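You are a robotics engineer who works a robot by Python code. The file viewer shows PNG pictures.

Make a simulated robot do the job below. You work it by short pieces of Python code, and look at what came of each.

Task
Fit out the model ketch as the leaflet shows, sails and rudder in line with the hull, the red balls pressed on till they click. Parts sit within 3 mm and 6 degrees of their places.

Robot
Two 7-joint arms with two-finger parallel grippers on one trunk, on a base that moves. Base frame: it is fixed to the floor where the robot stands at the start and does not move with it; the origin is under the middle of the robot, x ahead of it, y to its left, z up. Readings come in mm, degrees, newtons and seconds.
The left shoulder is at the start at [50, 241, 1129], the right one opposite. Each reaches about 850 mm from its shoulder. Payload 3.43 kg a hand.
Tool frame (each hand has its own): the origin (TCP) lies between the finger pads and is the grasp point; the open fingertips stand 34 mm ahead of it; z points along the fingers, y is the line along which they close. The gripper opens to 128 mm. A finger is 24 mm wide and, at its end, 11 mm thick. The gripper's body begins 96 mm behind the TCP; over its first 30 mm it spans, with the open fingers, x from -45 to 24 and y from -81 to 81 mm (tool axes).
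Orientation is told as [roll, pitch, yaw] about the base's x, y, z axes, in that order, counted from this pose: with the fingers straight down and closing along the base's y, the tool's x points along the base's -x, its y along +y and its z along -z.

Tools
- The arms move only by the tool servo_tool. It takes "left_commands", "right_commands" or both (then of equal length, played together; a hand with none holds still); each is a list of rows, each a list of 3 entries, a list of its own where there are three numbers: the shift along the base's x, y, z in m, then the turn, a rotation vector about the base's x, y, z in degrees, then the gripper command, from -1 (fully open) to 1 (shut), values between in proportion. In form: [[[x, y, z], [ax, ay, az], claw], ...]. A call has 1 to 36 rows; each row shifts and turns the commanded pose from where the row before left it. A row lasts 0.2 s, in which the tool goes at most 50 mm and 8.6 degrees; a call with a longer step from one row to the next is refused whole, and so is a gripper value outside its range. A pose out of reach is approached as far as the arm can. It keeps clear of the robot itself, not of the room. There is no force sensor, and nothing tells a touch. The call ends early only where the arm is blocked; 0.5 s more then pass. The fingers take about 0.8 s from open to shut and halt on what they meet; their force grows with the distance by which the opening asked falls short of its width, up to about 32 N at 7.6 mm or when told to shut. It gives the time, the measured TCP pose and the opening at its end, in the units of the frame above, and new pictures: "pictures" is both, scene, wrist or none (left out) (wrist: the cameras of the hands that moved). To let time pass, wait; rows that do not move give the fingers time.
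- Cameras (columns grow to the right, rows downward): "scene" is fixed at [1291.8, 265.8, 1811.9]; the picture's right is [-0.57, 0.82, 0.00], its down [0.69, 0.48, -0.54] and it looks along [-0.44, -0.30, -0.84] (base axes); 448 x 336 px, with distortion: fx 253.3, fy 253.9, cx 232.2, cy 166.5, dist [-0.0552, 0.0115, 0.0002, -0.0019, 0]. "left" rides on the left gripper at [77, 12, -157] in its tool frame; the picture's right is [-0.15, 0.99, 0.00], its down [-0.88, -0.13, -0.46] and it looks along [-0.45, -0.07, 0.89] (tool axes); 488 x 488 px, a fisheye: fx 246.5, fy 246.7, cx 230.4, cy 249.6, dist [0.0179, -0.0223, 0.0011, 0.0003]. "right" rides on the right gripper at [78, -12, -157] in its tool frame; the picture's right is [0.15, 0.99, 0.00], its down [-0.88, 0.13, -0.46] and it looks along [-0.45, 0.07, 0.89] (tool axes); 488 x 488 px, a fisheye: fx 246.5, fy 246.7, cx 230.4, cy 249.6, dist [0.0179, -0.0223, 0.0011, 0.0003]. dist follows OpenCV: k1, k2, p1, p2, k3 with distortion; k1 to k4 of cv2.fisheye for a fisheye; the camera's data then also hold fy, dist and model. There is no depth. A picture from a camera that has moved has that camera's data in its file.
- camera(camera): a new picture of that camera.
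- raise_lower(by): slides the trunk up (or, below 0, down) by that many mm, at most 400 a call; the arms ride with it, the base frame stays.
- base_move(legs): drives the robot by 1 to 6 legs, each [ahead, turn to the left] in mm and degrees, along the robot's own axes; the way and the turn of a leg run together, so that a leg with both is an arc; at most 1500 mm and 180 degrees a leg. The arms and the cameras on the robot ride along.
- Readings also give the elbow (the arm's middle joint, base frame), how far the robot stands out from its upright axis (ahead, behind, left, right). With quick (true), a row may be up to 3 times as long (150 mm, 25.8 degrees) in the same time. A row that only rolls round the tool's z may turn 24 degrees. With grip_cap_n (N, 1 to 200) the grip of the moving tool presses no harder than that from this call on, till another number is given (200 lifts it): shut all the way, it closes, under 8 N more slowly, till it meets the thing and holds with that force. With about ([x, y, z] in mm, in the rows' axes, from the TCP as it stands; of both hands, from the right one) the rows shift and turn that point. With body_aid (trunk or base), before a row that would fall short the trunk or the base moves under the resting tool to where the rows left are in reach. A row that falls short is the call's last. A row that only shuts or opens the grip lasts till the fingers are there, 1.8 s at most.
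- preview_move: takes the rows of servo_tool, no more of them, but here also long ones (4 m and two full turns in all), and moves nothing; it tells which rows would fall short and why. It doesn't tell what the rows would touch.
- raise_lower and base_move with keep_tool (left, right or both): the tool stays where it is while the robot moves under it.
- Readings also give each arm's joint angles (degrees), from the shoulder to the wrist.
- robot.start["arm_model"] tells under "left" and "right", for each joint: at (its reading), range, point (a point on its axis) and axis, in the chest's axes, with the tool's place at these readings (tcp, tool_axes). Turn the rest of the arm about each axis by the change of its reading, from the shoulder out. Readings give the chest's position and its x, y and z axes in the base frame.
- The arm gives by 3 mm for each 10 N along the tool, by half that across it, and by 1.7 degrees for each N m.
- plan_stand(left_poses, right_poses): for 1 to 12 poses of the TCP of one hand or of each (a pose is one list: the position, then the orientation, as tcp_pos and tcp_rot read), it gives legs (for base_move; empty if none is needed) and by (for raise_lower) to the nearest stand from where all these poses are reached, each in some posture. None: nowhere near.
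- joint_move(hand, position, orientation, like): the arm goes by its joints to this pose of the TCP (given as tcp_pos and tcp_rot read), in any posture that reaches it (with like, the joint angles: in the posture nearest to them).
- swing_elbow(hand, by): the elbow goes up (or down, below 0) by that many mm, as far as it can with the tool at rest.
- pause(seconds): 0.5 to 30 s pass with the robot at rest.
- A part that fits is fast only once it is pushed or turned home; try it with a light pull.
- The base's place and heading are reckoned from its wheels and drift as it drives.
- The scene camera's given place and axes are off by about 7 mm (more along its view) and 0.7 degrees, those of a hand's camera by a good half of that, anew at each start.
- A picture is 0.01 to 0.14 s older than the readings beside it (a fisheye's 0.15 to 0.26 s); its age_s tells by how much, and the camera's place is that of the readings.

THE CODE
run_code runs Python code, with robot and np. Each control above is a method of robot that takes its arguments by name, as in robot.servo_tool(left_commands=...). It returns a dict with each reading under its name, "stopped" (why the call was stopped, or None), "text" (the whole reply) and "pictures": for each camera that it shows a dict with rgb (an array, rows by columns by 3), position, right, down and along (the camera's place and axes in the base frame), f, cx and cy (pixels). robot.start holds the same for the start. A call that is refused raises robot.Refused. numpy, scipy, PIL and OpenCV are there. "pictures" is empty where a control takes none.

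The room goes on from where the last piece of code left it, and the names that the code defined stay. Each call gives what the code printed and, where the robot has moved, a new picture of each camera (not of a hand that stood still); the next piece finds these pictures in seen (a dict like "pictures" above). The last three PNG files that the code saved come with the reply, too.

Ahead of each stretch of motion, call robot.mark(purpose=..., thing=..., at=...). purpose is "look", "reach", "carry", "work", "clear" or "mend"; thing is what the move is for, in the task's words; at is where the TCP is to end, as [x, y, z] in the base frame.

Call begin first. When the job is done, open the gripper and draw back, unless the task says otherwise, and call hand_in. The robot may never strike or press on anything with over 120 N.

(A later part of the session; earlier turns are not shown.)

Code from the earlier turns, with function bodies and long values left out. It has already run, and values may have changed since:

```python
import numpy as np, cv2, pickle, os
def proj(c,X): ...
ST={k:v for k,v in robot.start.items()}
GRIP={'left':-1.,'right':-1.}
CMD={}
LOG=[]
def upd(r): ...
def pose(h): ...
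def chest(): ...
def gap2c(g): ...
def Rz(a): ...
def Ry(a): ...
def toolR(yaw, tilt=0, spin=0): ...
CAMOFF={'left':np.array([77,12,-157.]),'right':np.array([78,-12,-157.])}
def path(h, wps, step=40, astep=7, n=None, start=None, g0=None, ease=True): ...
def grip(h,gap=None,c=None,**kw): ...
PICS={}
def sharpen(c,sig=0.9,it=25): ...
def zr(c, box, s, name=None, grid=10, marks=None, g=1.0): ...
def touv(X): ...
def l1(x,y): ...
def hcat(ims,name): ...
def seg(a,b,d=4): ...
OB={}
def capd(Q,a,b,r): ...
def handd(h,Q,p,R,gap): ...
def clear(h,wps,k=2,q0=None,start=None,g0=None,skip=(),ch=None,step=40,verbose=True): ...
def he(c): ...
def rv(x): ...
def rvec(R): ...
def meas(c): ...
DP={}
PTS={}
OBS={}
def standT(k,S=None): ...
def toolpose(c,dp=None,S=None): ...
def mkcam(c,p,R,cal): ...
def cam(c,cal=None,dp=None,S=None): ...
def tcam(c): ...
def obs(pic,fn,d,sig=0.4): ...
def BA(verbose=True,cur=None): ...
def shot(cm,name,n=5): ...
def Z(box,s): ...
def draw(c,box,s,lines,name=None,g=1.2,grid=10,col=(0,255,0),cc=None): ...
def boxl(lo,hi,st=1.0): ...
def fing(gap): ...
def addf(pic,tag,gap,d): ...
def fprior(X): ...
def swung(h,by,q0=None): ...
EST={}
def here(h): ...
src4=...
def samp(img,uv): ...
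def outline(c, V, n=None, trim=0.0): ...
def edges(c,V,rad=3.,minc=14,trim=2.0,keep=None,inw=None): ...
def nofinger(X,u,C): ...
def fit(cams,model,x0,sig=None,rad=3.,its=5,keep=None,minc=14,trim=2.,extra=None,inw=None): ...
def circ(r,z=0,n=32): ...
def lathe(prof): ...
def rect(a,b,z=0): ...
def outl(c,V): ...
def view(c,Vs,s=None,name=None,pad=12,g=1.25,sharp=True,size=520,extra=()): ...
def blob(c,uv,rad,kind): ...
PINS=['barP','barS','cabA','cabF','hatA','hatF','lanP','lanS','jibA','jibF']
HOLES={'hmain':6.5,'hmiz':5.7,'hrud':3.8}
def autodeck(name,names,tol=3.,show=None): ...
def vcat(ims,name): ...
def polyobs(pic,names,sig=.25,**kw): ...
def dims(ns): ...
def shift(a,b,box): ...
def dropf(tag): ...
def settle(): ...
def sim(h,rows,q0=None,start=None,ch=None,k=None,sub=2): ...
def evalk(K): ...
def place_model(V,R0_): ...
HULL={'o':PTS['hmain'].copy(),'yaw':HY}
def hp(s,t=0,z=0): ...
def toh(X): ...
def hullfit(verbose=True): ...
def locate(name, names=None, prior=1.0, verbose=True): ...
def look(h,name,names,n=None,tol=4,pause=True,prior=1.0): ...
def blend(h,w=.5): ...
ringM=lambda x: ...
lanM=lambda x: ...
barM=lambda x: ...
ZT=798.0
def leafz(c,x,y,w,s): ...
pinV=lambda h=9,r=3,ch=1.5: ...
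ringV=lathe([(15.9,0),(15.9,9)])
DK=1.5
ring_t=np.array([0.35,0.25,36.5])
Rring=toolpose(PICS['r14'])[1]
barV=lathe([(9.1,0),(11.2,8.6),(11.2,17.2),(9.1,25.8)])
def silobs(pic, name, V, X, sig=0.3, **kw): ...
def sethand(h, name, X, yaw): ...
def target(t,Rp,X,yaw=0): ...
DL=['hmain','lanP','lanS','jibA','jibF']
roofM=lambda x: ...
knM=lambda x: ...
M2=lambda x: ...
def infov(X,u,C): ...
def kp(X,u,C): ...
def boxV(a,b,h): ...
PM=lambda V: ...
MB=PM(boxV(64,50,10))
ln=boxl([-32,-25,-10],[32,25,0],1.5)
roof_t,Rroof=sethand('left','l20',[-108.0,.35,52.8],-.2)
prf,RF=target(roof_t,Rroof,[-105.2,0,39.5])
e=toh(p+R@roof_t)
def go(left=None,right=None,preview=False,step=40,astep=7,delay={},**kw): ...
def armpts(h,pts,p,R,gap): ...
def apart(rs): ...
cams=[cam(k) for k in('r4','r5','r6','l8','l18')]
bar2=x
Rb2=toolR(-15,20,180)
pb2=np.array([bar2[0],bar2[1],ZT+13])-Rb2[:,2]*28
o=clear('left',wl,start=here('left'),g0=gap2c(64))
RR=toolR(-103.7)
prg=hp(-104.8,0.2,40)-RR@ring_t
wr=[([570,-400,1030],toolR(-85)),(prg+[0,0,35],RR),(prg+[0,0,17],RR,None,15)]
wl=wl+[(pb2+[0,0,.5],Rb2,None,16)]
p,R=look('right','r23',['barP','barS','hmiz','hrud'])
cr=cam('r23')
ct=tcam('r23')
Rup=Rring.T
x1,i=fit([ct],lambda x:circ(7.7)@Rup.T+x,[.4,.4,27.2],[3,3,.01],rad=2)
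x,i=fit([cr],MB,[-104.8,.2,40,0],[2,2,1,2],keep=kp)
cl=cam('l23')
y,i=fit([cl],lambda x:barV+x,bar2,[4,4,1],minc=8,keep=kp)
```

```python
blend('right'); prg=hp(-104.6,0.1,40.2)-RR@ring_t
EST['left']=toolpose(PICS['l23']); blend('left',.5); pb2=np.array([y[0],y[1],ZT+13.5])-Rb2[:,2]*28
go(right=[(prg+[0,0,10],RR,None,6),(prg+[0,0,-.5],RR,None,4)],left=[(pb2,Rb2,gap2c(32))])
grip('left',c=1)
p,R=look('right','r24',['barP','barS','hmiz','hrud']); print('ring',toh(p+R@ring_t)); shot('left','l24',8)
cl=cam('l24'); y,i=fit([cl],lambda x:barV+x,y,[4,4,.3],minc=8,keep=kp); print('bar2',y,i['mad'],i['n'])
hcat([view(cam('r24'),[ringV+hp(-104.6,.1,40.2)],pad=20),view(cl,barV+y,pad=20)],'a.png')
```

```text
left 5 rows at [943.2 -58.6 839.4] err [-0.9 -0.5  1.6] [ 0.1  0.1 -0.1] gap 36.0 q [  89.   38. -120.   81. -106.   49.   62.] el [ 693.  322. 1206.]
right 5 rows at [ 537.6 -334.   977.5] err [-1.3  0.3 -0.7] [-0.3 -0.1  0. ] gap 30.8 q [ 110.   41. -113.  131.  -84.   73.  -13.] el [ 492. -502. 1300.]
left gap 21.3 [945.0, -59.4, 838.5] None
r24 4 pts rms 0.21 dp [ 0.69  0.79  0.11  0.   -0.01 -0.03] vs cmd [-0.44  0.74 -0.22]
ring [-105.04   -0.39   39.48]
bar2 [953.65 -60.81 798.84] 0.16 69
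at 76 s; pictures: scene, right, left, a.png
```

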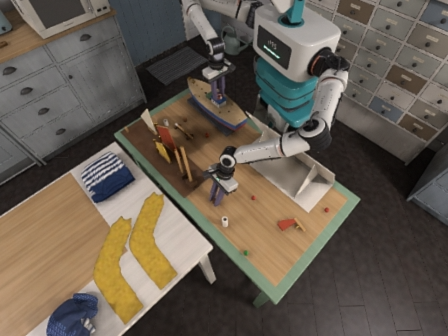

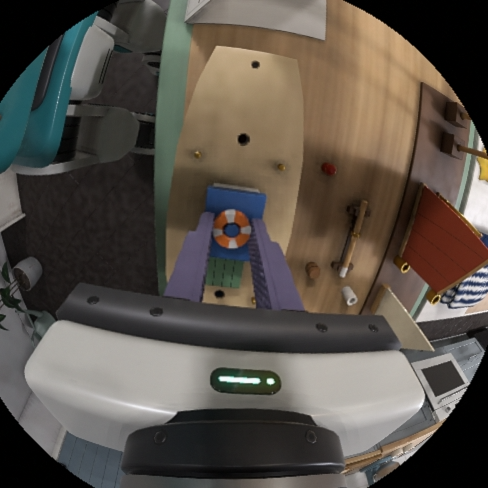

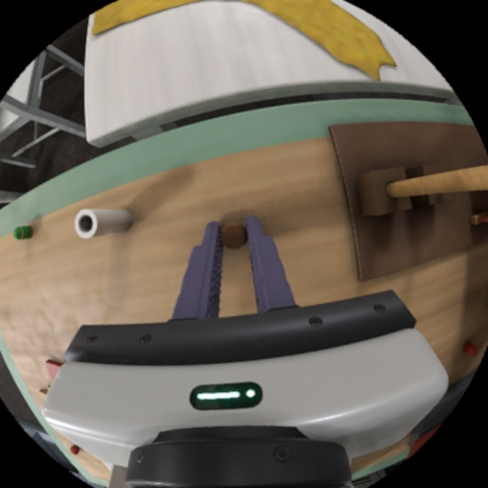

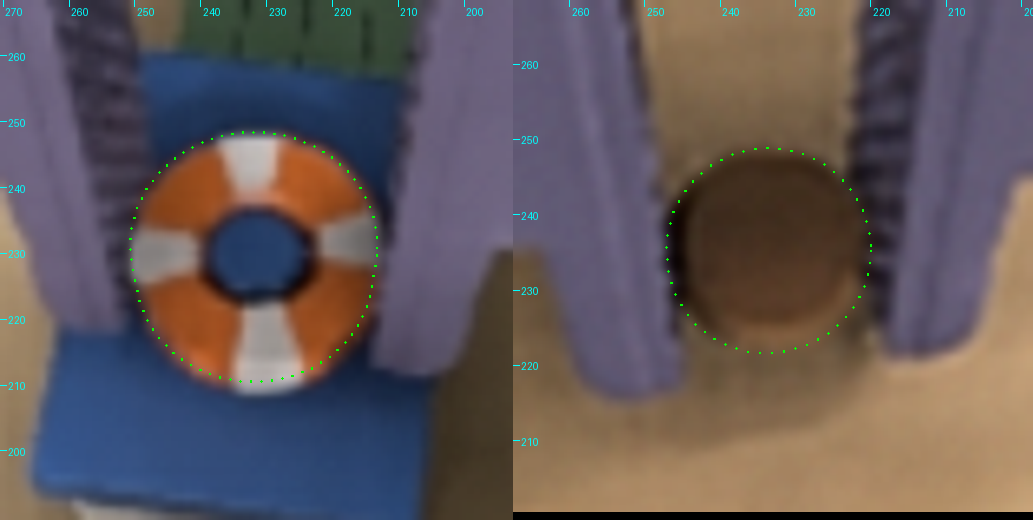

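```python
p,R=toolpose(PICS['l24']); b2_t=R.T@(y-p); Rb2p=R.T@Rz(-15); EST['left']=(p,R); blend('left',.4)
pB2,RB2=target(b2_t,Rb2p,[-160,-40.2,DK])
blend('right',.3)
x,i=fit([cam(k) for k in('r5','r6','r8','r11','r12','r15','r23','l15')],lambda x:barV+x,[660.7,-474.4,ZT],[3,3,1],minc=8,keep=infov); bar1=x; print('bar1',x)
Rv=toolR(-103.7); pb1=np.array([x[0],x[1],ZT+38])
wr=[(prg+[0,0,35],None),([630,-440,1000],None,gap2c(42)),(pb1+[0,0,100],Rv),(pb1+[0,0,35],Rv,None,30),(pb1,Rv,None,16)]
wl=[(pb2+[-10,0,70],None),([820,-90,1010],toolR(-40,20,180)),([640,-230,1040],toolR(-85,20,180)),(pB2+[0,0,70],RB2),(pB2+[0,0,35],RB2,None,25),(pB2+[0,0,17],RB2,None,15)]
clear('right',wr,start=here('right'),g0=gap2c(46)); clear('left',wl,start=here('left'),g0=gap2c(21))
robot.mark(purpose='clear',thing='life ring',at=(prg+[0,0,35]).tolist())
grip('right',gap=46)
if go(left=wl,right=wr,preview=True):
    robot.mark(purpose='carry',thing='barrel (left hand); the right hand reaches for the other barrel',at=pB2.tolist())
    go(left=wl,right=wr); settle(); shot('left','l25',8); shot('right','r25',5)
    c=cam('l25'); zr(sharpen(c,.9,8),(130,20,330,325),3.6,'a.png',marks=proj(c,np.array([PTS[k] for k in PINS+list(HOLES)])),g=1.2)
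```

```text
bar1 [ 660.75 -473.96  798.61]
right 12 rows; end q [  91.   38. -119.   89.  -89.   61.  -48.] elbow [ 517. -493. 1215.] maxerr 0.0 margins [ 56.  61.  28.  13.  75.  37. 123.] 
    {'deck': (25, 'body', 11), 'cabin': (24, 'fing', 0)}
left 19 rows; end q [ 103.    7. -107.  122. -100.   54.   38.] elbow [ 704.  159. 1285.] maxerr 0.0 margins [ 59.  30.  28.  21.  59.  51. 110.] 
    {'board': (28, 'body', 7), 'main': (68, 'body', 0), 'deck': (20, 'fing', 18), 'cabin': (8, 'fing', 18)}
right gap 45.6 [537.6, -334.0, 977.5] None
hands apart (115, 0, 'cam', 18)
19 rows: every row is in reach
left 19 rows at [ 515.4 -263.5  959.8] err [ 0.2 -1.6 -0.9] [-0.   0.3  0. ] gap 21.3 q [ 102.    7. -108.  122. -100.   53.   38.] el [ 707.  161. 1281.]
right 19 rows at [ 661.4 -472.8  835.8] err [ 0.6  1.2 -0.2] [-0.3 -0.2  0. ] gap 42.9 q [  90.   38. -119.   88.  -89.   61.  -48.] el [ 517. -494. 1217.]
at 81 s; pictures: scene, right, left, a.png
```

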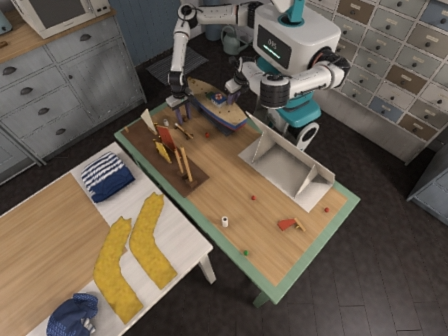

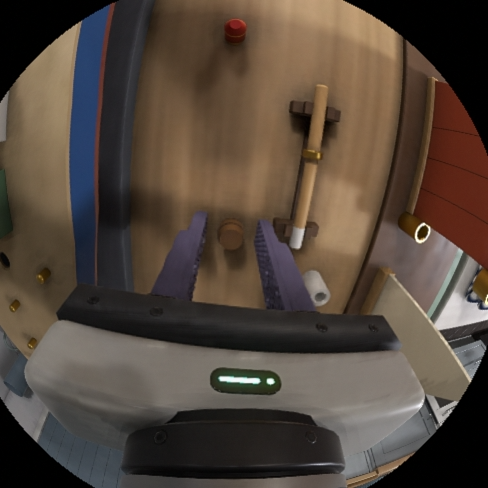

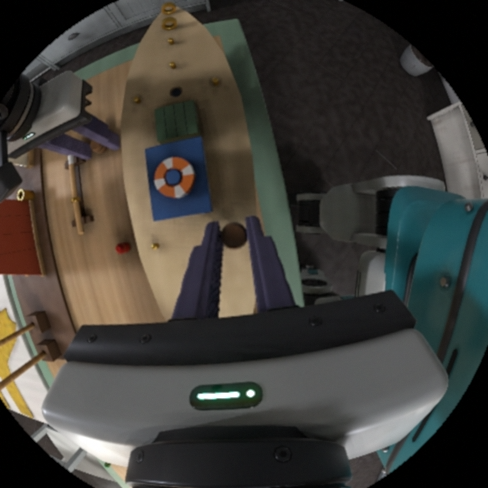

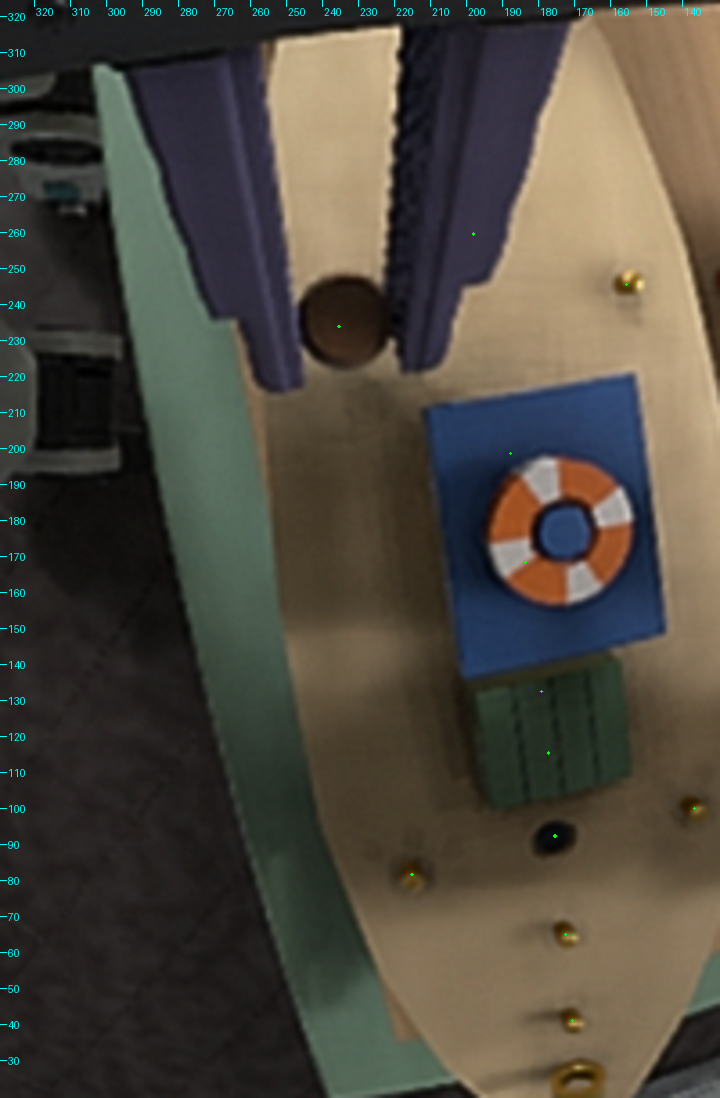

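```python
def loc2(name,names,tol=4):
    autodeck(name,names,tol=tol); locate(name,verbose=False); r=autodeck(name,names,tol=1.5); bad=[k for k in r if r[k] is None]
    if bad: print('not seen',bad)
    return locate(name)
def insert(h,tag,t,Rp,X,marks,hover=12.5,tol=.8,press=.6,yaw=0,tries=3,speed=3.5,e0=None,other={}):
    # EST[h] must hold the measured pose; trims above the pin, then goes down
    pT,RT=target(t,Rp,X,yaw); p,R=EST[h]; e=toh(p+R@t)-X; print('offset',e)
    w=.7
    for k in range(tries+1):
        if np.hypot(*e[:2])<tol and (k>0 or np.linalg.norm((p-CMD[h][0])[:2])<1.0): break
        if k==tries: print('NOT ALIGNED'); return None
        blend(h,w); w=.6; go(**{h:[(pT+[0,0,hover],RT,None,8)]}); p,R=look(h,'%s_%d'%(tag,k),marks); e=toh(p+R@t)-X; print('offset',e,rvec(R@RT.T).round(1))
    blend(h); go(**{h:[(pT+[0,0,hover-2],RT,None,8),(pT+[0,0,-press],RT,None,speed)]},**other)
    p,R=look(h,tag+'_in',marks); e=toh(p+R@t)-X; print('FINAL offset',e,rvec(R@RT.T).round(1)); return pT,RT,e
DL2=DL+['barP']
p,R=loc2('l25',DL2); c=cam('l25')
x,i=fit([c],lambda x:barV+hp(*x),toh(p+R@b2_t),[3,3,.3],minc=8,keep=kp); print(x,toh(p+R@b2_t),i['mad'],i['n'])
b2_t,Rb2p=sethand('left','l25',x,0)
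c=cam('r25'); y,i=fit([c],lambda x:barV+x,bar1,[4,4,.3],minc=8,keep=kp); print('bar1',y,i['mad'],c['p'])
res=insert('left','bar2',b2_t,Rb2p,np.array([-160,-40.3,DK]),DL2)
if res is not None:
    c=cam('bar2_in'); x,i=fit([c],lambda x:barV+hp(*x),[-160,-40,DK],[3,3,3],minc=8,keep=kp); print(x,i['mad'],i['sd']); view(c,barV+hp(*x),name='a.png',pad=25)
```

```text
not seen ['hmain']
l25 5 pts rms 0.13 dp [-0.06 -0.1  -0.15 -0.01  0.01  0.06] vs cmd [-0.13 -0.87 -0.35]
[-159.13  -40.44   17.89] [-159.06  -40.3    18.16] 0.31 75
bar1 [ 660.65 -473.59  798.56] 0.32 [ 661.34 -473.43  836.12]
offset [ 0.87 -0.14 16.39]
left 1 rows at [ 516.7 -262.1  955.9] err [ 1.2 -0.2 -0.6] [-0.   0.  -0.1] gap 21.3 q [ 102.    7. -108.  122. -101.   53.   38.] el [ 706.  162. 1284.]
not seen ['hmain']
bar2_0 5 pts rms 0.13 dp [-0.19  0.28  0.23 -0.03  0.01  0.06] vs cmd [ 0.66 -0.29  0.35]
offset [ 0.16  0.65 12.85] [-0.   0.1  0. ]
left 5 rows at [ 514.4 -262.8  944.3] err [-1.1 -0.9  0.9] [-0.3  0.  -0. ] gap 21.4 q [ 100.    7. -110.  122. -104.   52.   39.] el [ 706.  159. 1272.]
not seen ['hmain']
bar2_in 5 pts rms 0.13 dp [ 0.64  0.83  0.06 -0.02 -0.    0.08] vs cmd [-0.04  0.22  0.22]
FINAL offset [ 0.05 -0.05 -0.32] [-0.4  0.   0. ]
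[-160.28  -40.15   -3.93] 0.4 [0.13 0.14 1.27]
at 84 s; pictures: scene, left, a.png
```

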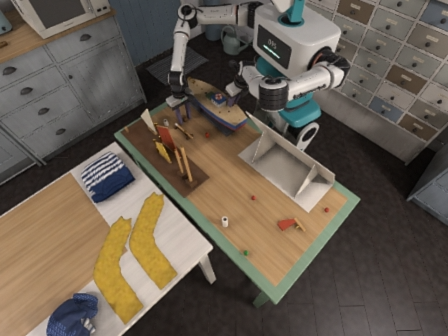

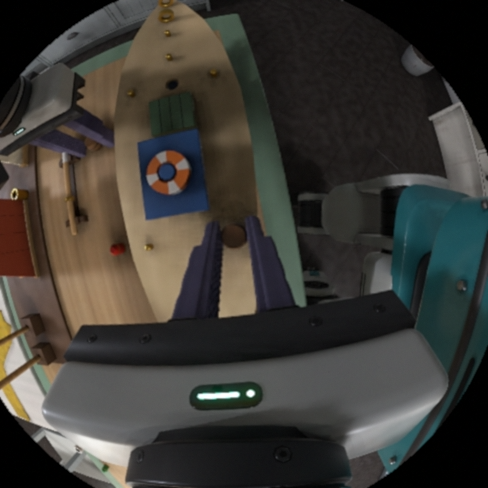

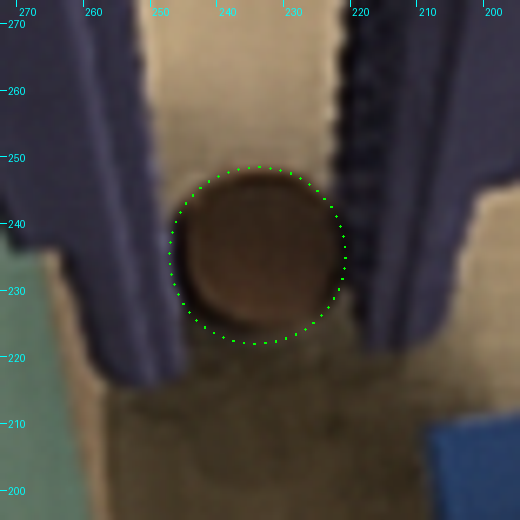

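```python
lanM=lambda x:lathe([(x[2],ZT+.5),(x[2],x[3]),(x[5],x[4])])+[x[0],x[1],0]
cams=[cam(k) for k in('l5','l6b','l7','l8','l23')]
x,i=fit(cams,lanM,[1059,168,8,817,824,4],[3,3,1,3,3,1.5],keep=infov); print('green',x,i['mad'],i['sd']); xg=x
hcat([view(c,lanM(x),size=250,pad=4) for c in cams],'t0.png')
cams=[cam(k) for k in('r6','r14','r25','r15','l15')]
x,i=fit(cams,lanM,[679,-311,8,817,824,4],[3,3,1,3,3,1.5],keep=infov); print('red',x,i['mad'],i['sd']); xl=x
hcat([view(c,lanM(x),size=250,pad=4) for c in cams],'t1.png'); vcat(['t0.png','t1.png'],'a.png'); os.remove('t0.png'); os.remove('t1.png')
for tilt in(25,32):
    Rgl=toolR(5,tilt,180); pgl=np.array([xg[0],xg[1],ZT+12.5])-Rgl[:,2]*30
    wl=[(res[0]-res[1][:,2]*50,None),([650,-230,1050],toolR(-85,20,180)),([840,-90,1040],toolR(-35,tilt,180),gap2c(38)),([990,130,980],Rgl),(pgl+[0,0,35],Rgl,None,30),(pgl,Rgl,None,16)]
    o=clear('left',wl,start=here('left'),g0=gap2c(30))
    Rp_=toolR(-103.7,tilt,180); pp=hp(0,-43,DK+12.5)-Rp_[:,2]*30
    w2=[(pgl+[-20,0,100],None),([840,-90,1040],toolR(-35,tilt,180)),([620,-300,1050],toolR(-90,tilt,180)),(pp+[0,0,60],Rp_),(pp,Rp_)]
    o2=clear('left',w2,q0=o[-1][0],start=o[-1][2:4],g0=gap2c(16)); cp,cR=chest(); print((o2[-1][1][[3,5]]-cp)@cR)
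```

```text
green [1058.71  167.49    7.64  816.33  823.45    4.05] 0.19 [0.08 0.06 0.06 0.39 0.7  0.62]
red [ 679.24 -310.46    7.55  816.37  823.61    4.75] 0.28 [0.05 0.06 0.05 0.3  1.02 0.48]
left 27 rows; end q [  86.   52. -121.   62.  -96.   40.   48.] elbow [ 650.  391. 1201.] maxerr 0.0 margins [ 56.  32.  25.  18.  60.  51. 113.] 
    {'board': (49, 'body', 9), 'deck': (23, 'fing', 0), 'cabin': (16, 'fing', 0), 'slvL': (67, 'body', 26)}
left 26 rows; end q [  96.  -16. -107.   92.  -98.   50.   32.] elbow [ 666.   41. 1250.] maxerr 0.0 margins [ 56.   7.  25.  25.  60.  51. 117.] 
    {'board': (52, 'body', 13), 'deck': (3, 'fing', 25), 'cabin': (43, 'fing', 25)}
[[ 341.24  136.46   25.97]
 [ 280.32 -143.03  -66.78]]
left 27 rows; end q [  86.   55. -122.   71. -115.   36.   65.] elbow [ 639.  405. 1201.] maxerr 0.0 margins [ 57.  32.  25.  18.  48.  53. 104.] 
    {'board': (40, 'body', 9), 'deck': (23, 'fing', 0), 'cabin': (16, 'fing', 0), 'slvL': (64, 'body', 26)}
left 26 rows; end q [  95.  -12. -108.   98. -109.   43.   40.] elbow [ 678.   61. 1243.] maxerr 0.0 margins [ 58.  11.  25.  19.  48.  54. 107.] 
    {'board': (39, 'body', 13), 'deck': (3, 'fing', 25), 'cabin': (36, 'fing', 25)}
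[[ 348.78  158.63   19.47]
 [ 275.95 -114.82  -82.29]]
at 84 s; pictures: a.png
```

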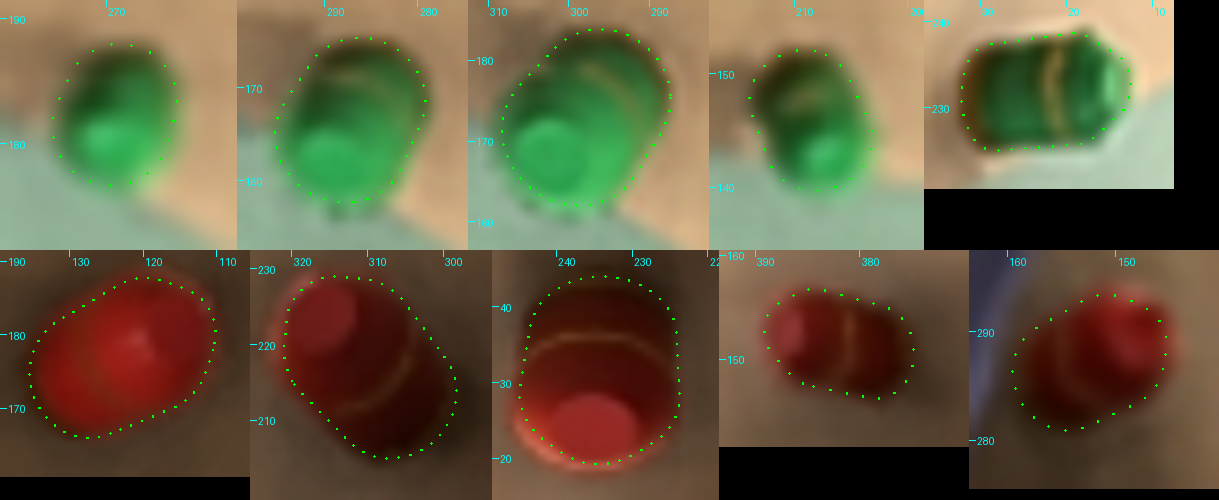

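```python
lanV=lathe([(7.7,0.3),(7.7,18.4),(4.4,25.5)])
robot.mark(purpose='clear',thing='barrel (left hand); the right hand grips the other',at=(res[0]-res[1][:,2]*50).tolist())
upd(robot.servo_tool(left_commands=[[[0,0,0],[0,0,0],gap2c(32)]],right_commands=[[[0,0,0],[0,0,0],1]])); GRIP['left']=gap2c(32); GRIP['right']=1.
settle(); shot('right','r26',6); print(ST['left_finger_gap'],ST['right_finger_gap'])
c=cam('r26'); y,i=fit([c],lambda x:barV+x,bar1,[4,4,.3],minc=8,keep=kp); print('bar1',y,i['mad'],i['n']); a=view(c,barV+y,pad=15)
p,R=toolpose(PICS['r26']); b1_t=R.T@(y-p); Rb1p=R.T@Rz(-103.7); EST['right']=(p,R); blend('right',.4); blend('left',.3)
pB1,RB1=target(b1_t,Rb1p,[-160,39.9,DK])
tilt=28; Rgl=toolR(5,tilt,180); pgl=np.array([xg[0],xg[1],ZT+13])-Rgl[:,2]*30
wl=[(res[0]-res[1][:,2]*50,None),([650,-230,1055],toolR(-85,20,180)),([840,-90,1045],toolR(-35,tilt,180),gap2c(38)),([990,130,980],Rgl),(pgl+[0,0,35],Rgl,None,30),(pgl,Rgl,None,16)]
wr=[(pb1+[0,0,130],None),([620,-350,1020],None),(pB1+[0,0,70],RB1),(pB1+[0,0,35],RB1,None,25),(pB1+[0,0,16],RB1,None,15)]
clear('right',wr,start=here('right'),g0=gap2c(21))
if go(left=wl,right=wr,preview=True,delay={'right':6}):
    robot.mark(purpose='carry',thing='barrel (right hand); the left hand reaches for the green lantern',at=pB1.tolist())
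    go(left=wl,right=wr,delay={'right':6}); settle(); shot('left','l27',8); shot('right','r27',5)
    c=cam('r27'); b=zr(c,(130,90,300,310),3.6,None,marks=proj(c,np.array([PTS[k] for k in PINS+list(HOLES)])),g=1.1)
    c=cam('l27'); g_,i=fit([c],lambda x:lanV+x,[xg[0],xg[1],ZT],[4,4,.5],keep=kp); print('green',g_,i['mad'],c['p'],pgl)
    hcat([a,b,view(c,lanV+g_,pad=20)],'a.png')
```

```text
32.6 21.4
bar1 [ 660.93 -473.87  798.68] 0.27 74
right 13 rows; end q [ 106.   27. -113.  119.  -85.   70.  -10.] elbow [ 548. -445. 1297.] maxerr 0.0 margins [ 58.  50.  28.  24.  76.  38. 123.] 
    {'deck': (18, 'fing', 12), 'cabin': (12, 'fing', 12)}
hands apart (110, 0, 'cam', 3)
27 rows: every row is in reach
left 27 rows at [1044.3  165.   837.5] err [-0.4 -1.3  0. ] [ 0.  -0.   0.1] gap 38.5 q [  86.   54. -122.   66. -104.   38.   56.] el [ 646.  396. 1206.]
right 27 rows at [ 592.  -289.   956.2] err [ 1. -0. -1.] [0.3 0.3 0.1] gap 21.4 q [ 107.   26. -114.  119.  -84.   69.  -11.] el [ 549. -444. 1300.]
green [1058.49  167.    798.36] 0.46 [1044.67  165.65  837.41] [1044.68  166.26  837.49]
at 92 s; pictures: scene, right, left, a.png
```

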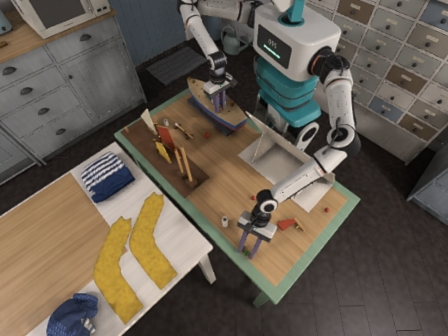

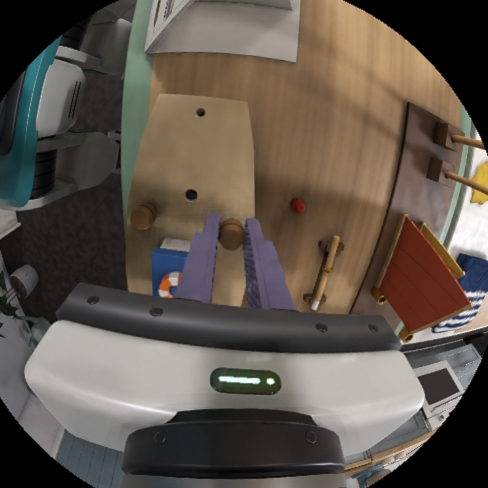

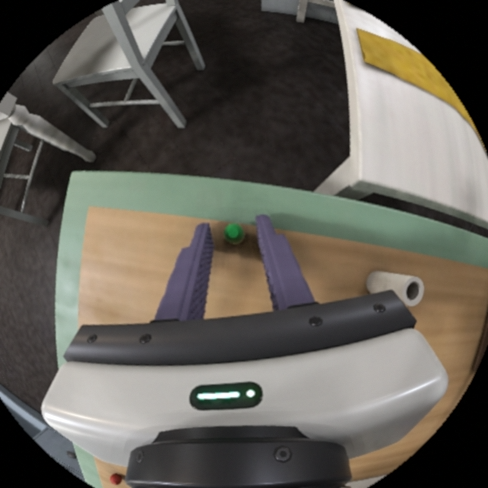

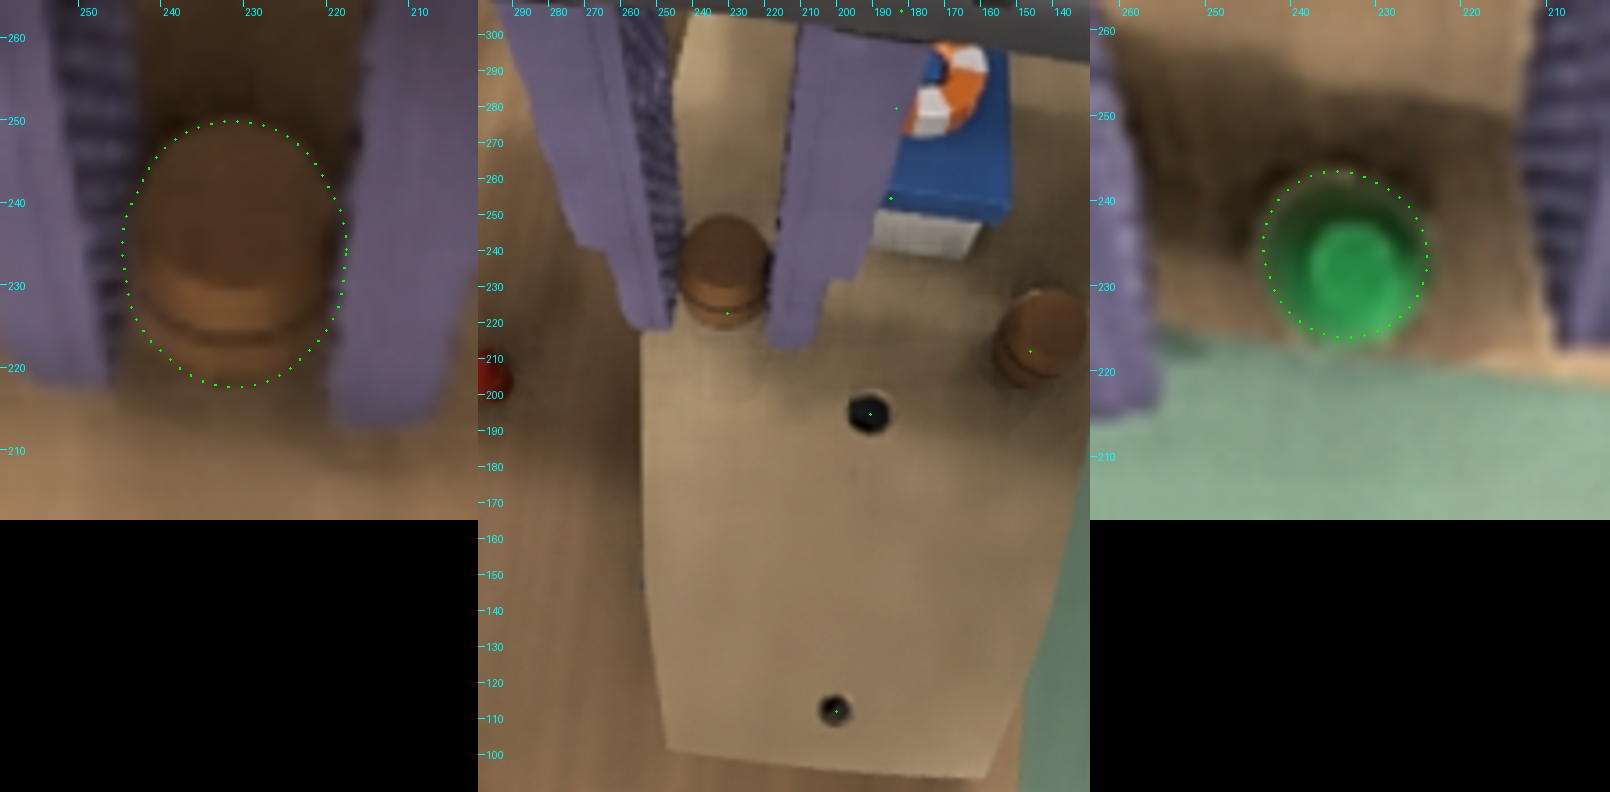

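```python
p,R=loc2('r27',['hmiz','hrud']); c=cam('r27')
x,i=fit([c],lambda x:barV+hp(*x),toh(p+R@b1_t),[3,3,.1],minc=8,keep=kp); print(x,toh(p+R@b1_t),i['mad'],i['n'])
x2,i=fit([c],lambda x:barV+hp(*x),[-160,-40,DK],[3,3,.3],minc=8); print('stb barrel',x2,i['mad'])
b1_t,Rb1p=sethand('right','r27',x,0)
res1=insert('right','bar1',b1_t,Rb1p,np.array([-160,39.9,DK]),['hmiz','hrud'])
if res1 is not None:
    c=cam('bar1_in'); x,i=fit([c],lambda x:barV+hp(*x),[-160,40,DK],[3,3,.3],minc=8,keep=kp); print(x,i['mad']); view(c,barV+hp(*x),name='a.png',pad=25)
```

```text
not seen ['hmiz']
r27 1 pts rms 0.03 dp [-0.31  0.2   0.05  0.    0.    0.01] vs cmd [ 0.42 -0.21 -1.01]
[-159.95   40.03   16.5 ] [-159.99   40.18   16.49] 0.13 76
stb barrel [-160.5   -40.01    1.31] 0.29
offset [ 0.05  0.13 15.  ]
right 5 rows at [ 591.4 -289.9  940.5] err [ 0.1 -0.8 -0.1] [ 0.  -0.  -0.1] gap 21.4 q [ 105.   26. -115.  118.  -87.   68.  -10.] el [ 550. -443. 1290.]
not seen ['hmiz']
bar1_in 1 pts rms 0.04 dp [-0.68  0.01  0.07  0.    0.01  0.01] vs cmd [-0.1   0.07  0.4 ]
FINAL offset [-0.07 -0.08 -0.2 ] [ 0.  -0.1 -0.1]
[-160.23   39.6     1.64] 0.22
at 94 s; pictures: scene, right, a.png
```

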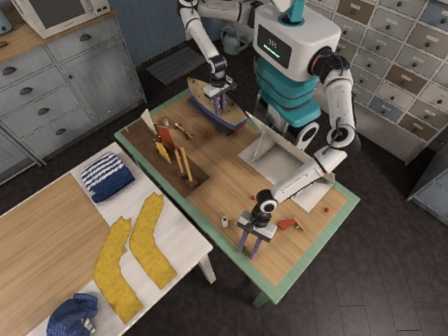

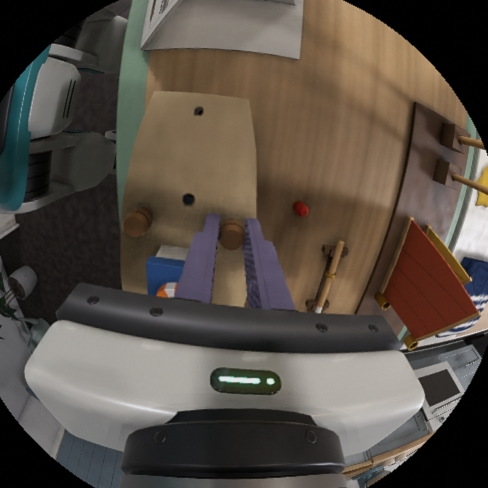

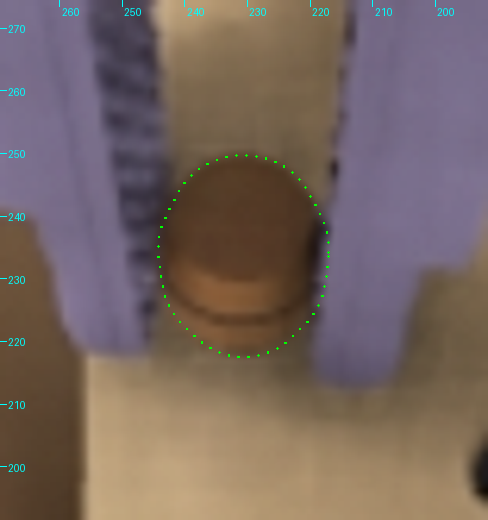

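```python
src4=src4.replace("and q<.16","and q<(.3 if hole else .17)"); exec(src4[src4.index('def autodeck'):src4.index('def vcat')])
robot.mark(purpose='clear',thing='barrel (right hand); the left hand grips the green lantern',at=(res1[0]+[0,0,50]).tolist())
upd(robot.servo_tool(right_commands=[[[0,0,0],[0,0,0],gap2c(32)]],left_commands=[[[0,0,0],[0,0,0],1]])); GRIP['right']=gap2c(32); GRIP['left']=1.
blend('right',.3)
prl=np.array([xl[0],xl[1],ZT+38])
wr=[(res1[0]+[0,0,45],None),([660,-305,975],None,gap2c(36)),(prl+[0,0,100],Rv),(prl+[0,0,35],Rv,None,30),(prl,Rv,None,16)]
clear('right',wr,start=here('right'))
robot.mark(purpose='reach',thing='red lantern',at=prl.tolist())
go(right=wr); settle(); shot('right','r28',5); shot('left','l28',10)
c=cam('r28'); r_,i=fit([c],lambda x:lanV+x,[xl[0],xl[1],ZT],[4,4,.3],keep=kp); print('red',r_,i['mad'],c['p']); a=view(c,lanV+r_,pad=20)
c=cam('l28'); tipV=circ(4.4,25.5); g_,i=fit([c],lambda x:[lanV+x,tipV+x],[xg[0],xg[1],ZT],[4,4,.3],keep=kp,rad=2); print('green',g_,i['mad'],c['p'],ST['left_finger_gap']); hcat([a,view(c,[lanV+g_,tipV+g_],pad=12)],'a.png')
```

```text
right 10 rows; end q [  90.   17. -119.   91.  -90.   61.  -25.] elbow [ 582. -404. 1218.] maxerr 0.0 margins [ 61.  40.  28.  25.  74.  43. 146.] 
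    {'deck': (22, 'fing', 0), 'cabin': (11, 'fing', 0)}
right 10 rows at [ 680.3 -309.9  835. ] err [ 1.1  0.6 -1. ] [ 0.  -0.4  0.1] gap 36.3 q [  91.   17. -120.   91.  -90.   60.  -25.] el [ 583. -404. 1217.]
red [ 680.39 -310.99  797.84] 0.27 [ 680.06 -309.46  835.68]
green [1058.94  167.68  797.95] 0.55 [1044.37  166.1   836.81] 14.7
at 97 s; pictures: scene, right, left, a.png
```

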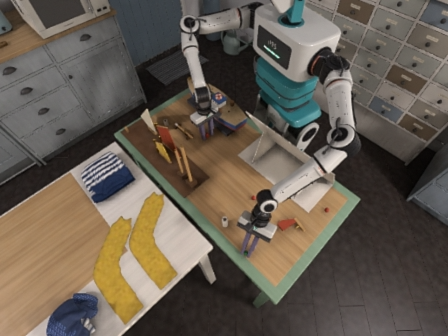

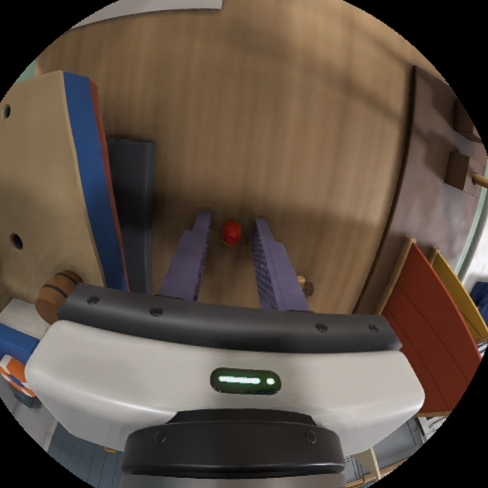

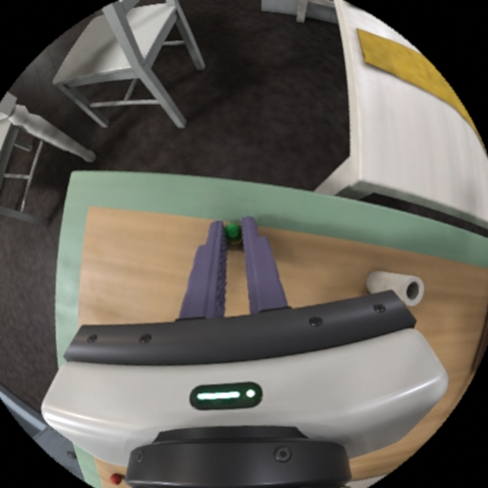

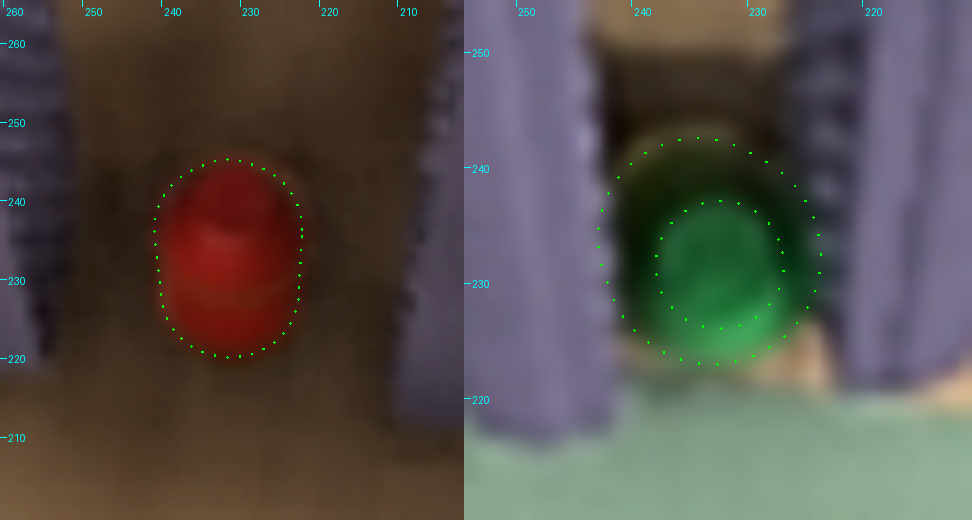

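```python
p,R=toolpose(PICS['l28']); gl_t=R.T@(g_-p); Rglp=R.T@Rz(5); EST['left']=(p,R); blend('left',.4); print(gl_t)
grip('right',c=1); settle(); shot('right','r29',6)
c=cam('r29'); r_,i=fit([c],lambda x:lanV+x,r_,[4,4,.3],keep=kp); p,R=toolpose(PICS['r29']); rl_t=R.T@(r_-p); Rrlp=R.T@Rz(-103.7); print(rl_t,i['mad']); EST['right']=(p,R); blend('right',.4)
pL,RL=target(rl_t,Rrlp,[0.2,43,DK])
wr=[(prl+[5,0,135],None),([600,-420,1005],None),(pL+[0,0,45],RL),(pL+[0,0,16],RL,None,15)]
wl=[(pgl+[-20,0,100],None),([900,50,1020],toolR(-15,tilt,180))]
clear('right',wr,start=here('right'),g0=gap2c(15)); clear('left',wl,start=here('left'),g0=gap2c(15))
if go(left=wl,right=wr,preview=True):
    robot.mark(purpose='carry',thing='red lantern',at=pL.tolist())
    go(left=wl,right=wr); settle(); shot('left','l30',8); shot('right','r30',5)
    DR=['hmain','hrud','hmiz','lanS','jibA']
    p,R=loc2('r30',['hmain','hrud','lanS']); c=cam('r30')
    x,i=fit([c],lambda x:lanV+hp(*x),toh(p+R@rl_t),[3,3,.1],keep=kp); print(x,toh(p+R@rl_t),i['mad'],i['n'])
    hcat([zr(c,(130,30,300,310),3,None,marks=proj(c,np.array([PTS[k] for k in PINS+list(HOLES)])),g=1.1),view(c,lanV+hp(*x),pad=15)],'a.png')
```

```text
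[-5.32 -0.2  41.19]
right gap 14.9 [679.8, -310.9, 835.4] None
[-0.66  0.47 36.71] 0.48
right 12 rows; end q [ 110.   56. -120.  122.  -87.   73.  -36.] elbow [ 428. -547. 1278.] maxerr 0.0 margins [ 57.  41.  27.  22.  76.  38. 135.] 
    {'deck': (17, 'fing', 11), 'cabin': (23, 'body', 0)}
left 9 rows; end q [ 115.   69. -118.  115. -108.   66.   58.] elbow [ 580.  455. 1267.] maxerr 0.0 margins [ 55.  78.  24.  29.  55.  49. 114.] 
    {'board': (61, 'fore', 0)}
hands apart (352, 0, 'cam', 3)
12 rows: every row is in reach
left 12 rows at [ 898.9   50.4 1019.6] err [-1.1  0.4 -0.4] [ 0.3 -0.1 -0.2] gap 14.7 q [ 115.   69. -119.  115. -108.   66.   58.] el [ 579.  452. 1269.]
right 12 rows at [ 554.9 -445.6  957.3] err [-0.6 -0.3  1.1] [ 0.  -0.   0.1] gap 14.9 q [ 109.   56. -118.  122.  -88.   74.  -36.] el [ 427. -548. 1275.]
not seen ['hmain']
r30 1 pts rms 0.09 dp [-1.18  0.45  0.25  0.01  0.02 -0.  ] vs cmd [-1.46  0.06  1.21]
[-0.6  40.93 18.72] [ 0.46 41.57 18.71] 0.23 61
at 102 s; pictures: scene, right, left, a.png
```

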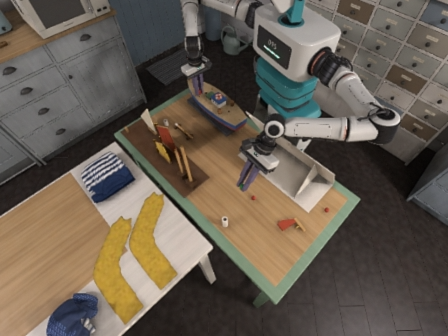

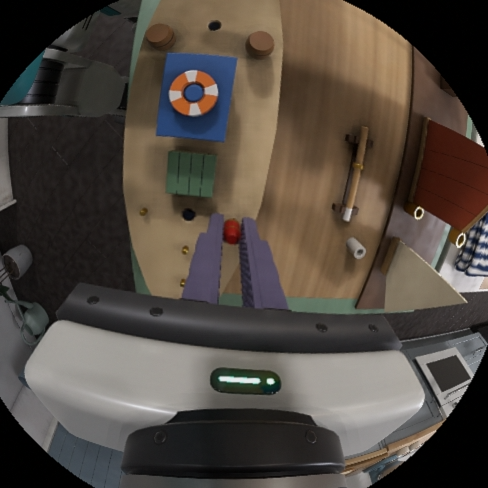

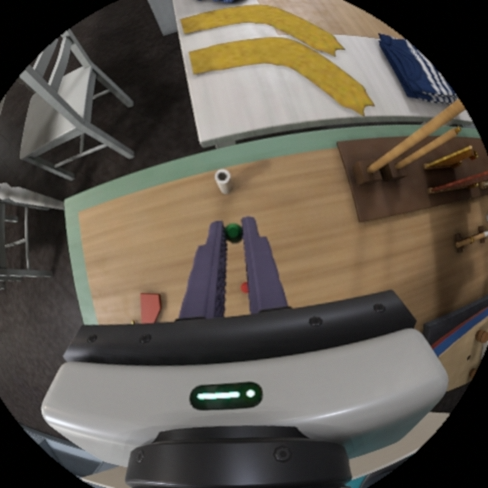

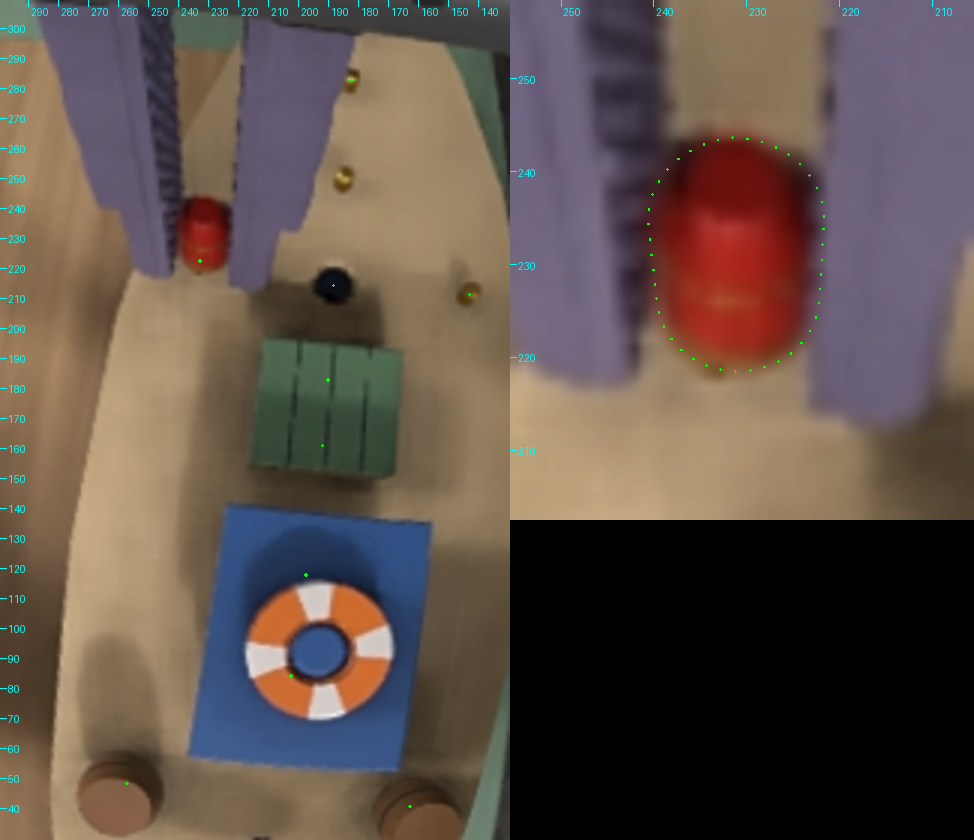

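```python
_autodeck=autodeck
def autodeck(name,names,tol=3.,show=None):
    out=_autodeck(name,[k for k in names if k not in HOLES],tol,show); c=cam(name)
    for k in names:
        if k not in HOLES: continue
        X=PTS[k]; u=proj(c,X)
        if not(8<u[0]<479 and 8<u[1]<310) or np.hypot(u[0]-230,u[1]-250)>270: continue
        dark=lambda X_,u_,C:(C[:,0].sum(1)<.6*C[:,-1].sum(1))
        try: x,i=fit([c],lambda x:circ(x[2])+X+[x[0],x[1],0],[0,0,HOLES[k]],[3,3,.5],keep=dark,minc=25)
        except Exception: x,i=None,{'n':0}
        if i['n']>12 and i['mad']<.35 and np.linalg.norm(proj(c,X+[x[0],x[1],0])-u)<tol:
            v=proj(c,X+[x[0],x[1],0]); OBS[(name,k)]=(v,.25); out[k]=np.round(v-u,1).tolist()+[round(x[2],1)]
        else: OBS.pop((name,k),None); out[k]=None
    return out
for n in('r8','r12','r27','l15','r15'):
    old={k:OBS[(n,k)][0] for k in HOLES if (n,k) in OBS}; r=autodeck(n,[k for k in HOLES if k in old or n=='r27']); print(n,r,{k:(OBS[(n,k)][0]-old[k]).round(2).tolist() for k in old if (n,k) in OBS})
DR=['hmain','hmiz','lanS','jibA']
p,R=loc2('r30',DR); c=cam('r30')
x,i=fit([c],lambda x:lanV+hp(*x),toh(p+R@rl_t),[3,3,.1],keep=kp); print(x,i['mad'])
rl_t,Rrlp=sethand('right','r30',x,0); print(rl_t)
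res2=insert('right','red',rl_t,Rrlp,np.array([0.2,43,DK]),DR,tol=.7)
if res2 is not None:
    c=cam('red_in'); x,i=fit([c],lambda x:lanV+hp(*x),[0,43,DK],[3,3,.3],keep=kp); print(x,i['mad']); view(c,lanV+hp(*x),name='a.png',pad=15)
```

```text
r8 {'hmiz': [-0.0, -0.2, np.float64(5.6)]} {'hmiz': [0.05, -0.18], 'hrud': [0.0, 0.0]}
r12 {'hmiz': [0.3, 0.0, np.float64(5.5)], 'hrud': [0.2, 0.2, np.float64(3.7)]} {'hmiz': [0.12, 0.01], 'hrud': [0.1, 0.04]}
r27 {'hmiz': [0.0, -0.1, np.float64(5.3)], 'hrud': [-0.0, -0.2, np.float64(3.7)]} {'hrud': [-0.05, -0.21]}
l15 {'hmain': [-0.2, -0.6, np.float64(6.3)]} {'hmain': [-0.05, -0.22], 'hmiz': [0.0, 0.0]}
r15 {'hmain': [-0.2, -0.2, np.float64(6.1)]} {'hmain': [-0.1, -0.28]}
not seen ['hmiz']
r30 3 pts rms 0.14 dp [-1.18  0.41  0.35  0.    0.01 -0.02] vs cmd [-1.47  0.02  1.32]
[-0.55 40.94 18.82] 0.23
[ 0.41 -0.16 36.71]
offset [-0.75 -2.06 17.32]
right 1 rows at [ 557.7 -446.6  953. ] err [ 1.9 -0.1  0.3] [-0. -0. -0.] gap 14.9 q [ 108.   56. -118.  121.  -88.   73.  -36.] el [ 428. -551. 1273.]
red_0 4 pts rms 0.21 dp [-0.39 -0.09  0.15 -0.    0.    0.04] vs cmd [ 1.05  0.33 -0.03]
offset [-0.57  0.93 12.47] [0.  0.  0.1]
right 1 rows at [ 556.3 -445.4  951.7] err [ 0.5  1.1 -1. ] [-0.  -0.   0.1] gap 14.9 q [ 108.   56. -118.  122.  -88.   73.  -36.] el [ 426. -548. 1274.]
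red_1 4 pts rms 0.18 dp [-0.03 -0.34  0.59  0.01 -0.    0.05] vs cmd [ 0.13 -0.14  0.06]
offset [ 0.14  0.18 12.56] [-0.1 -0.   0.1]
right 5 rows at [ 555.4 -445.1  941.1] err [-0.4  1.4  1.5] [-0. -0. -0.] gap 14.9 q [ 107.   56. -119.  121.  -90.   72.  -36.] el [ 433. -547. 1266.]
red_in 4 pts rms 0.28 dp [ 0.3  -0.45 -0.33 -0.02 -0.01  0.06] vs cmd [0.3  0.48 1.07]
FINAL offset [-0.53  0.25  0.47] [-0.  -0.1  0.1]
[-0.02 43.29  1.47] 0.21
at 106 s; pictures: scene, right, a.png
```

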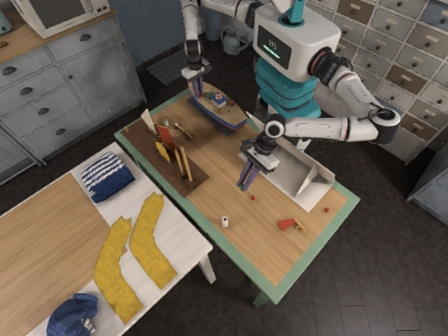

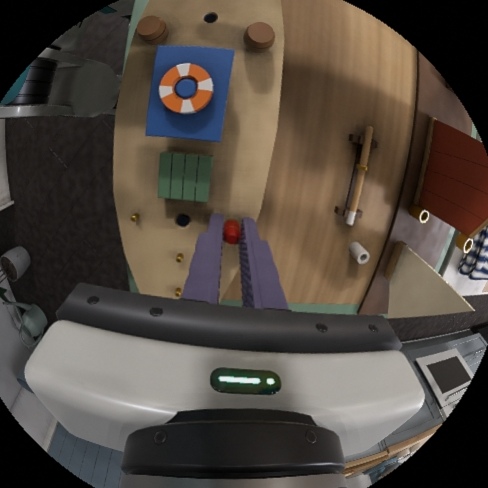

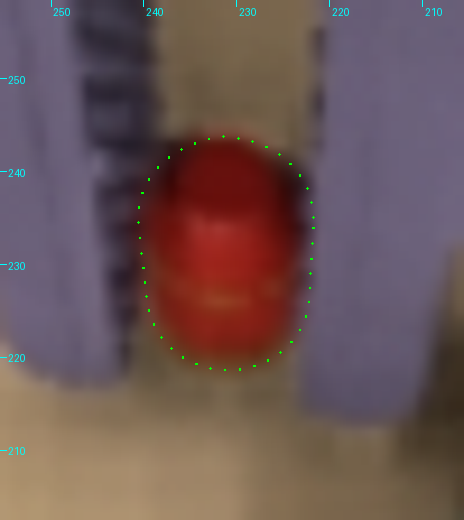

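```python
def axV(prof):  # lathe about the x axis: prof (r, x)
    return lathe(prof)[:,[2,0,1]]
def bsR(x): return Rz(x[3])@Ry(x[4])
cams=[cam(k) for k in('r4','r8','r11','r15','r23','r25','red_in','hull1','r3','l15','l20')]
# x: inner end xyz, yaw, pitch, length, radius, collar pos, collar r
bsM=lambda x:[axV([(x[6],0),(x[6],x[5])])@bsR(x).T+x[:3]]
x,i=fit(cams,bsM,[741.5,-357,817,-100.3,0,135,5],[3,3,3,3,2,5,1],keep=kp,rad=3); print('bowsprit',x,i['mad'],i['sd']); xbs=x
colM=lambda y:axV([(y[1],y[0]-y[2]/2),(y[1],y[0]+y[2]/2)])@bsR(xbs).T+xbs[:3]
y,i=fit([cam('r25'),cam('red_in'),cam('r15')],colM,[50,7.5,6],[5,1,1],rad=3); print('collar',y,i['mad'],i['sd']); ycol=y
hcat([view(cam(k),bsM(x)+[colM(y)],size=620,pad=6) for k in('r25','red_in','l15')]+[view(cam('r15'),bsM(x)+[colM(y)],size=620,pad=6)],'a.png')
cams=[cam(k) for k in('hull1','r15','l15','l20','l25','hull2')]
RG={}
for nm,s in(('aft',110),('fwd',145)):
    rM=lambda x:axV([(x[3],-x[4]/2),(x[3],x[4]/2)])@Rz(HULL['yaw']).T+hp(*x[:3])
    x,i=fit(cams,rM,[s,0,11,9,10],[5,1,3,2,3],keep=infov,rad=3.5); print(nm,x,i['mad'],i['sd']); RG[nm]=rM(x)
hcat([view(cam(k),list(RG.values()),size=500,pad=6) for k in('hull1','r15','l15')],'b.png')
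```

```text
bowsprit [ 739.66 -358.43  815.65 -101.1    -0.98  132.4     4.47] 0.27 [0.15 0.12 0.28 0.1  0.2  0.19 0.02]
collar [50.7   7.55  4.29] 0.47 [0.07 0.16 0.14]
aft [107.22  -1.04  14.54   8.46  10.15] 0.27 [0.15 0.08 0.2  0.08 0.24]
fwd [145.3    0.37  11.08   8.73  11.16] 0.49 [0.19 0.09 0.23 0.09 0.3 ]
at 106 s; pictures: a.png, b.png
```

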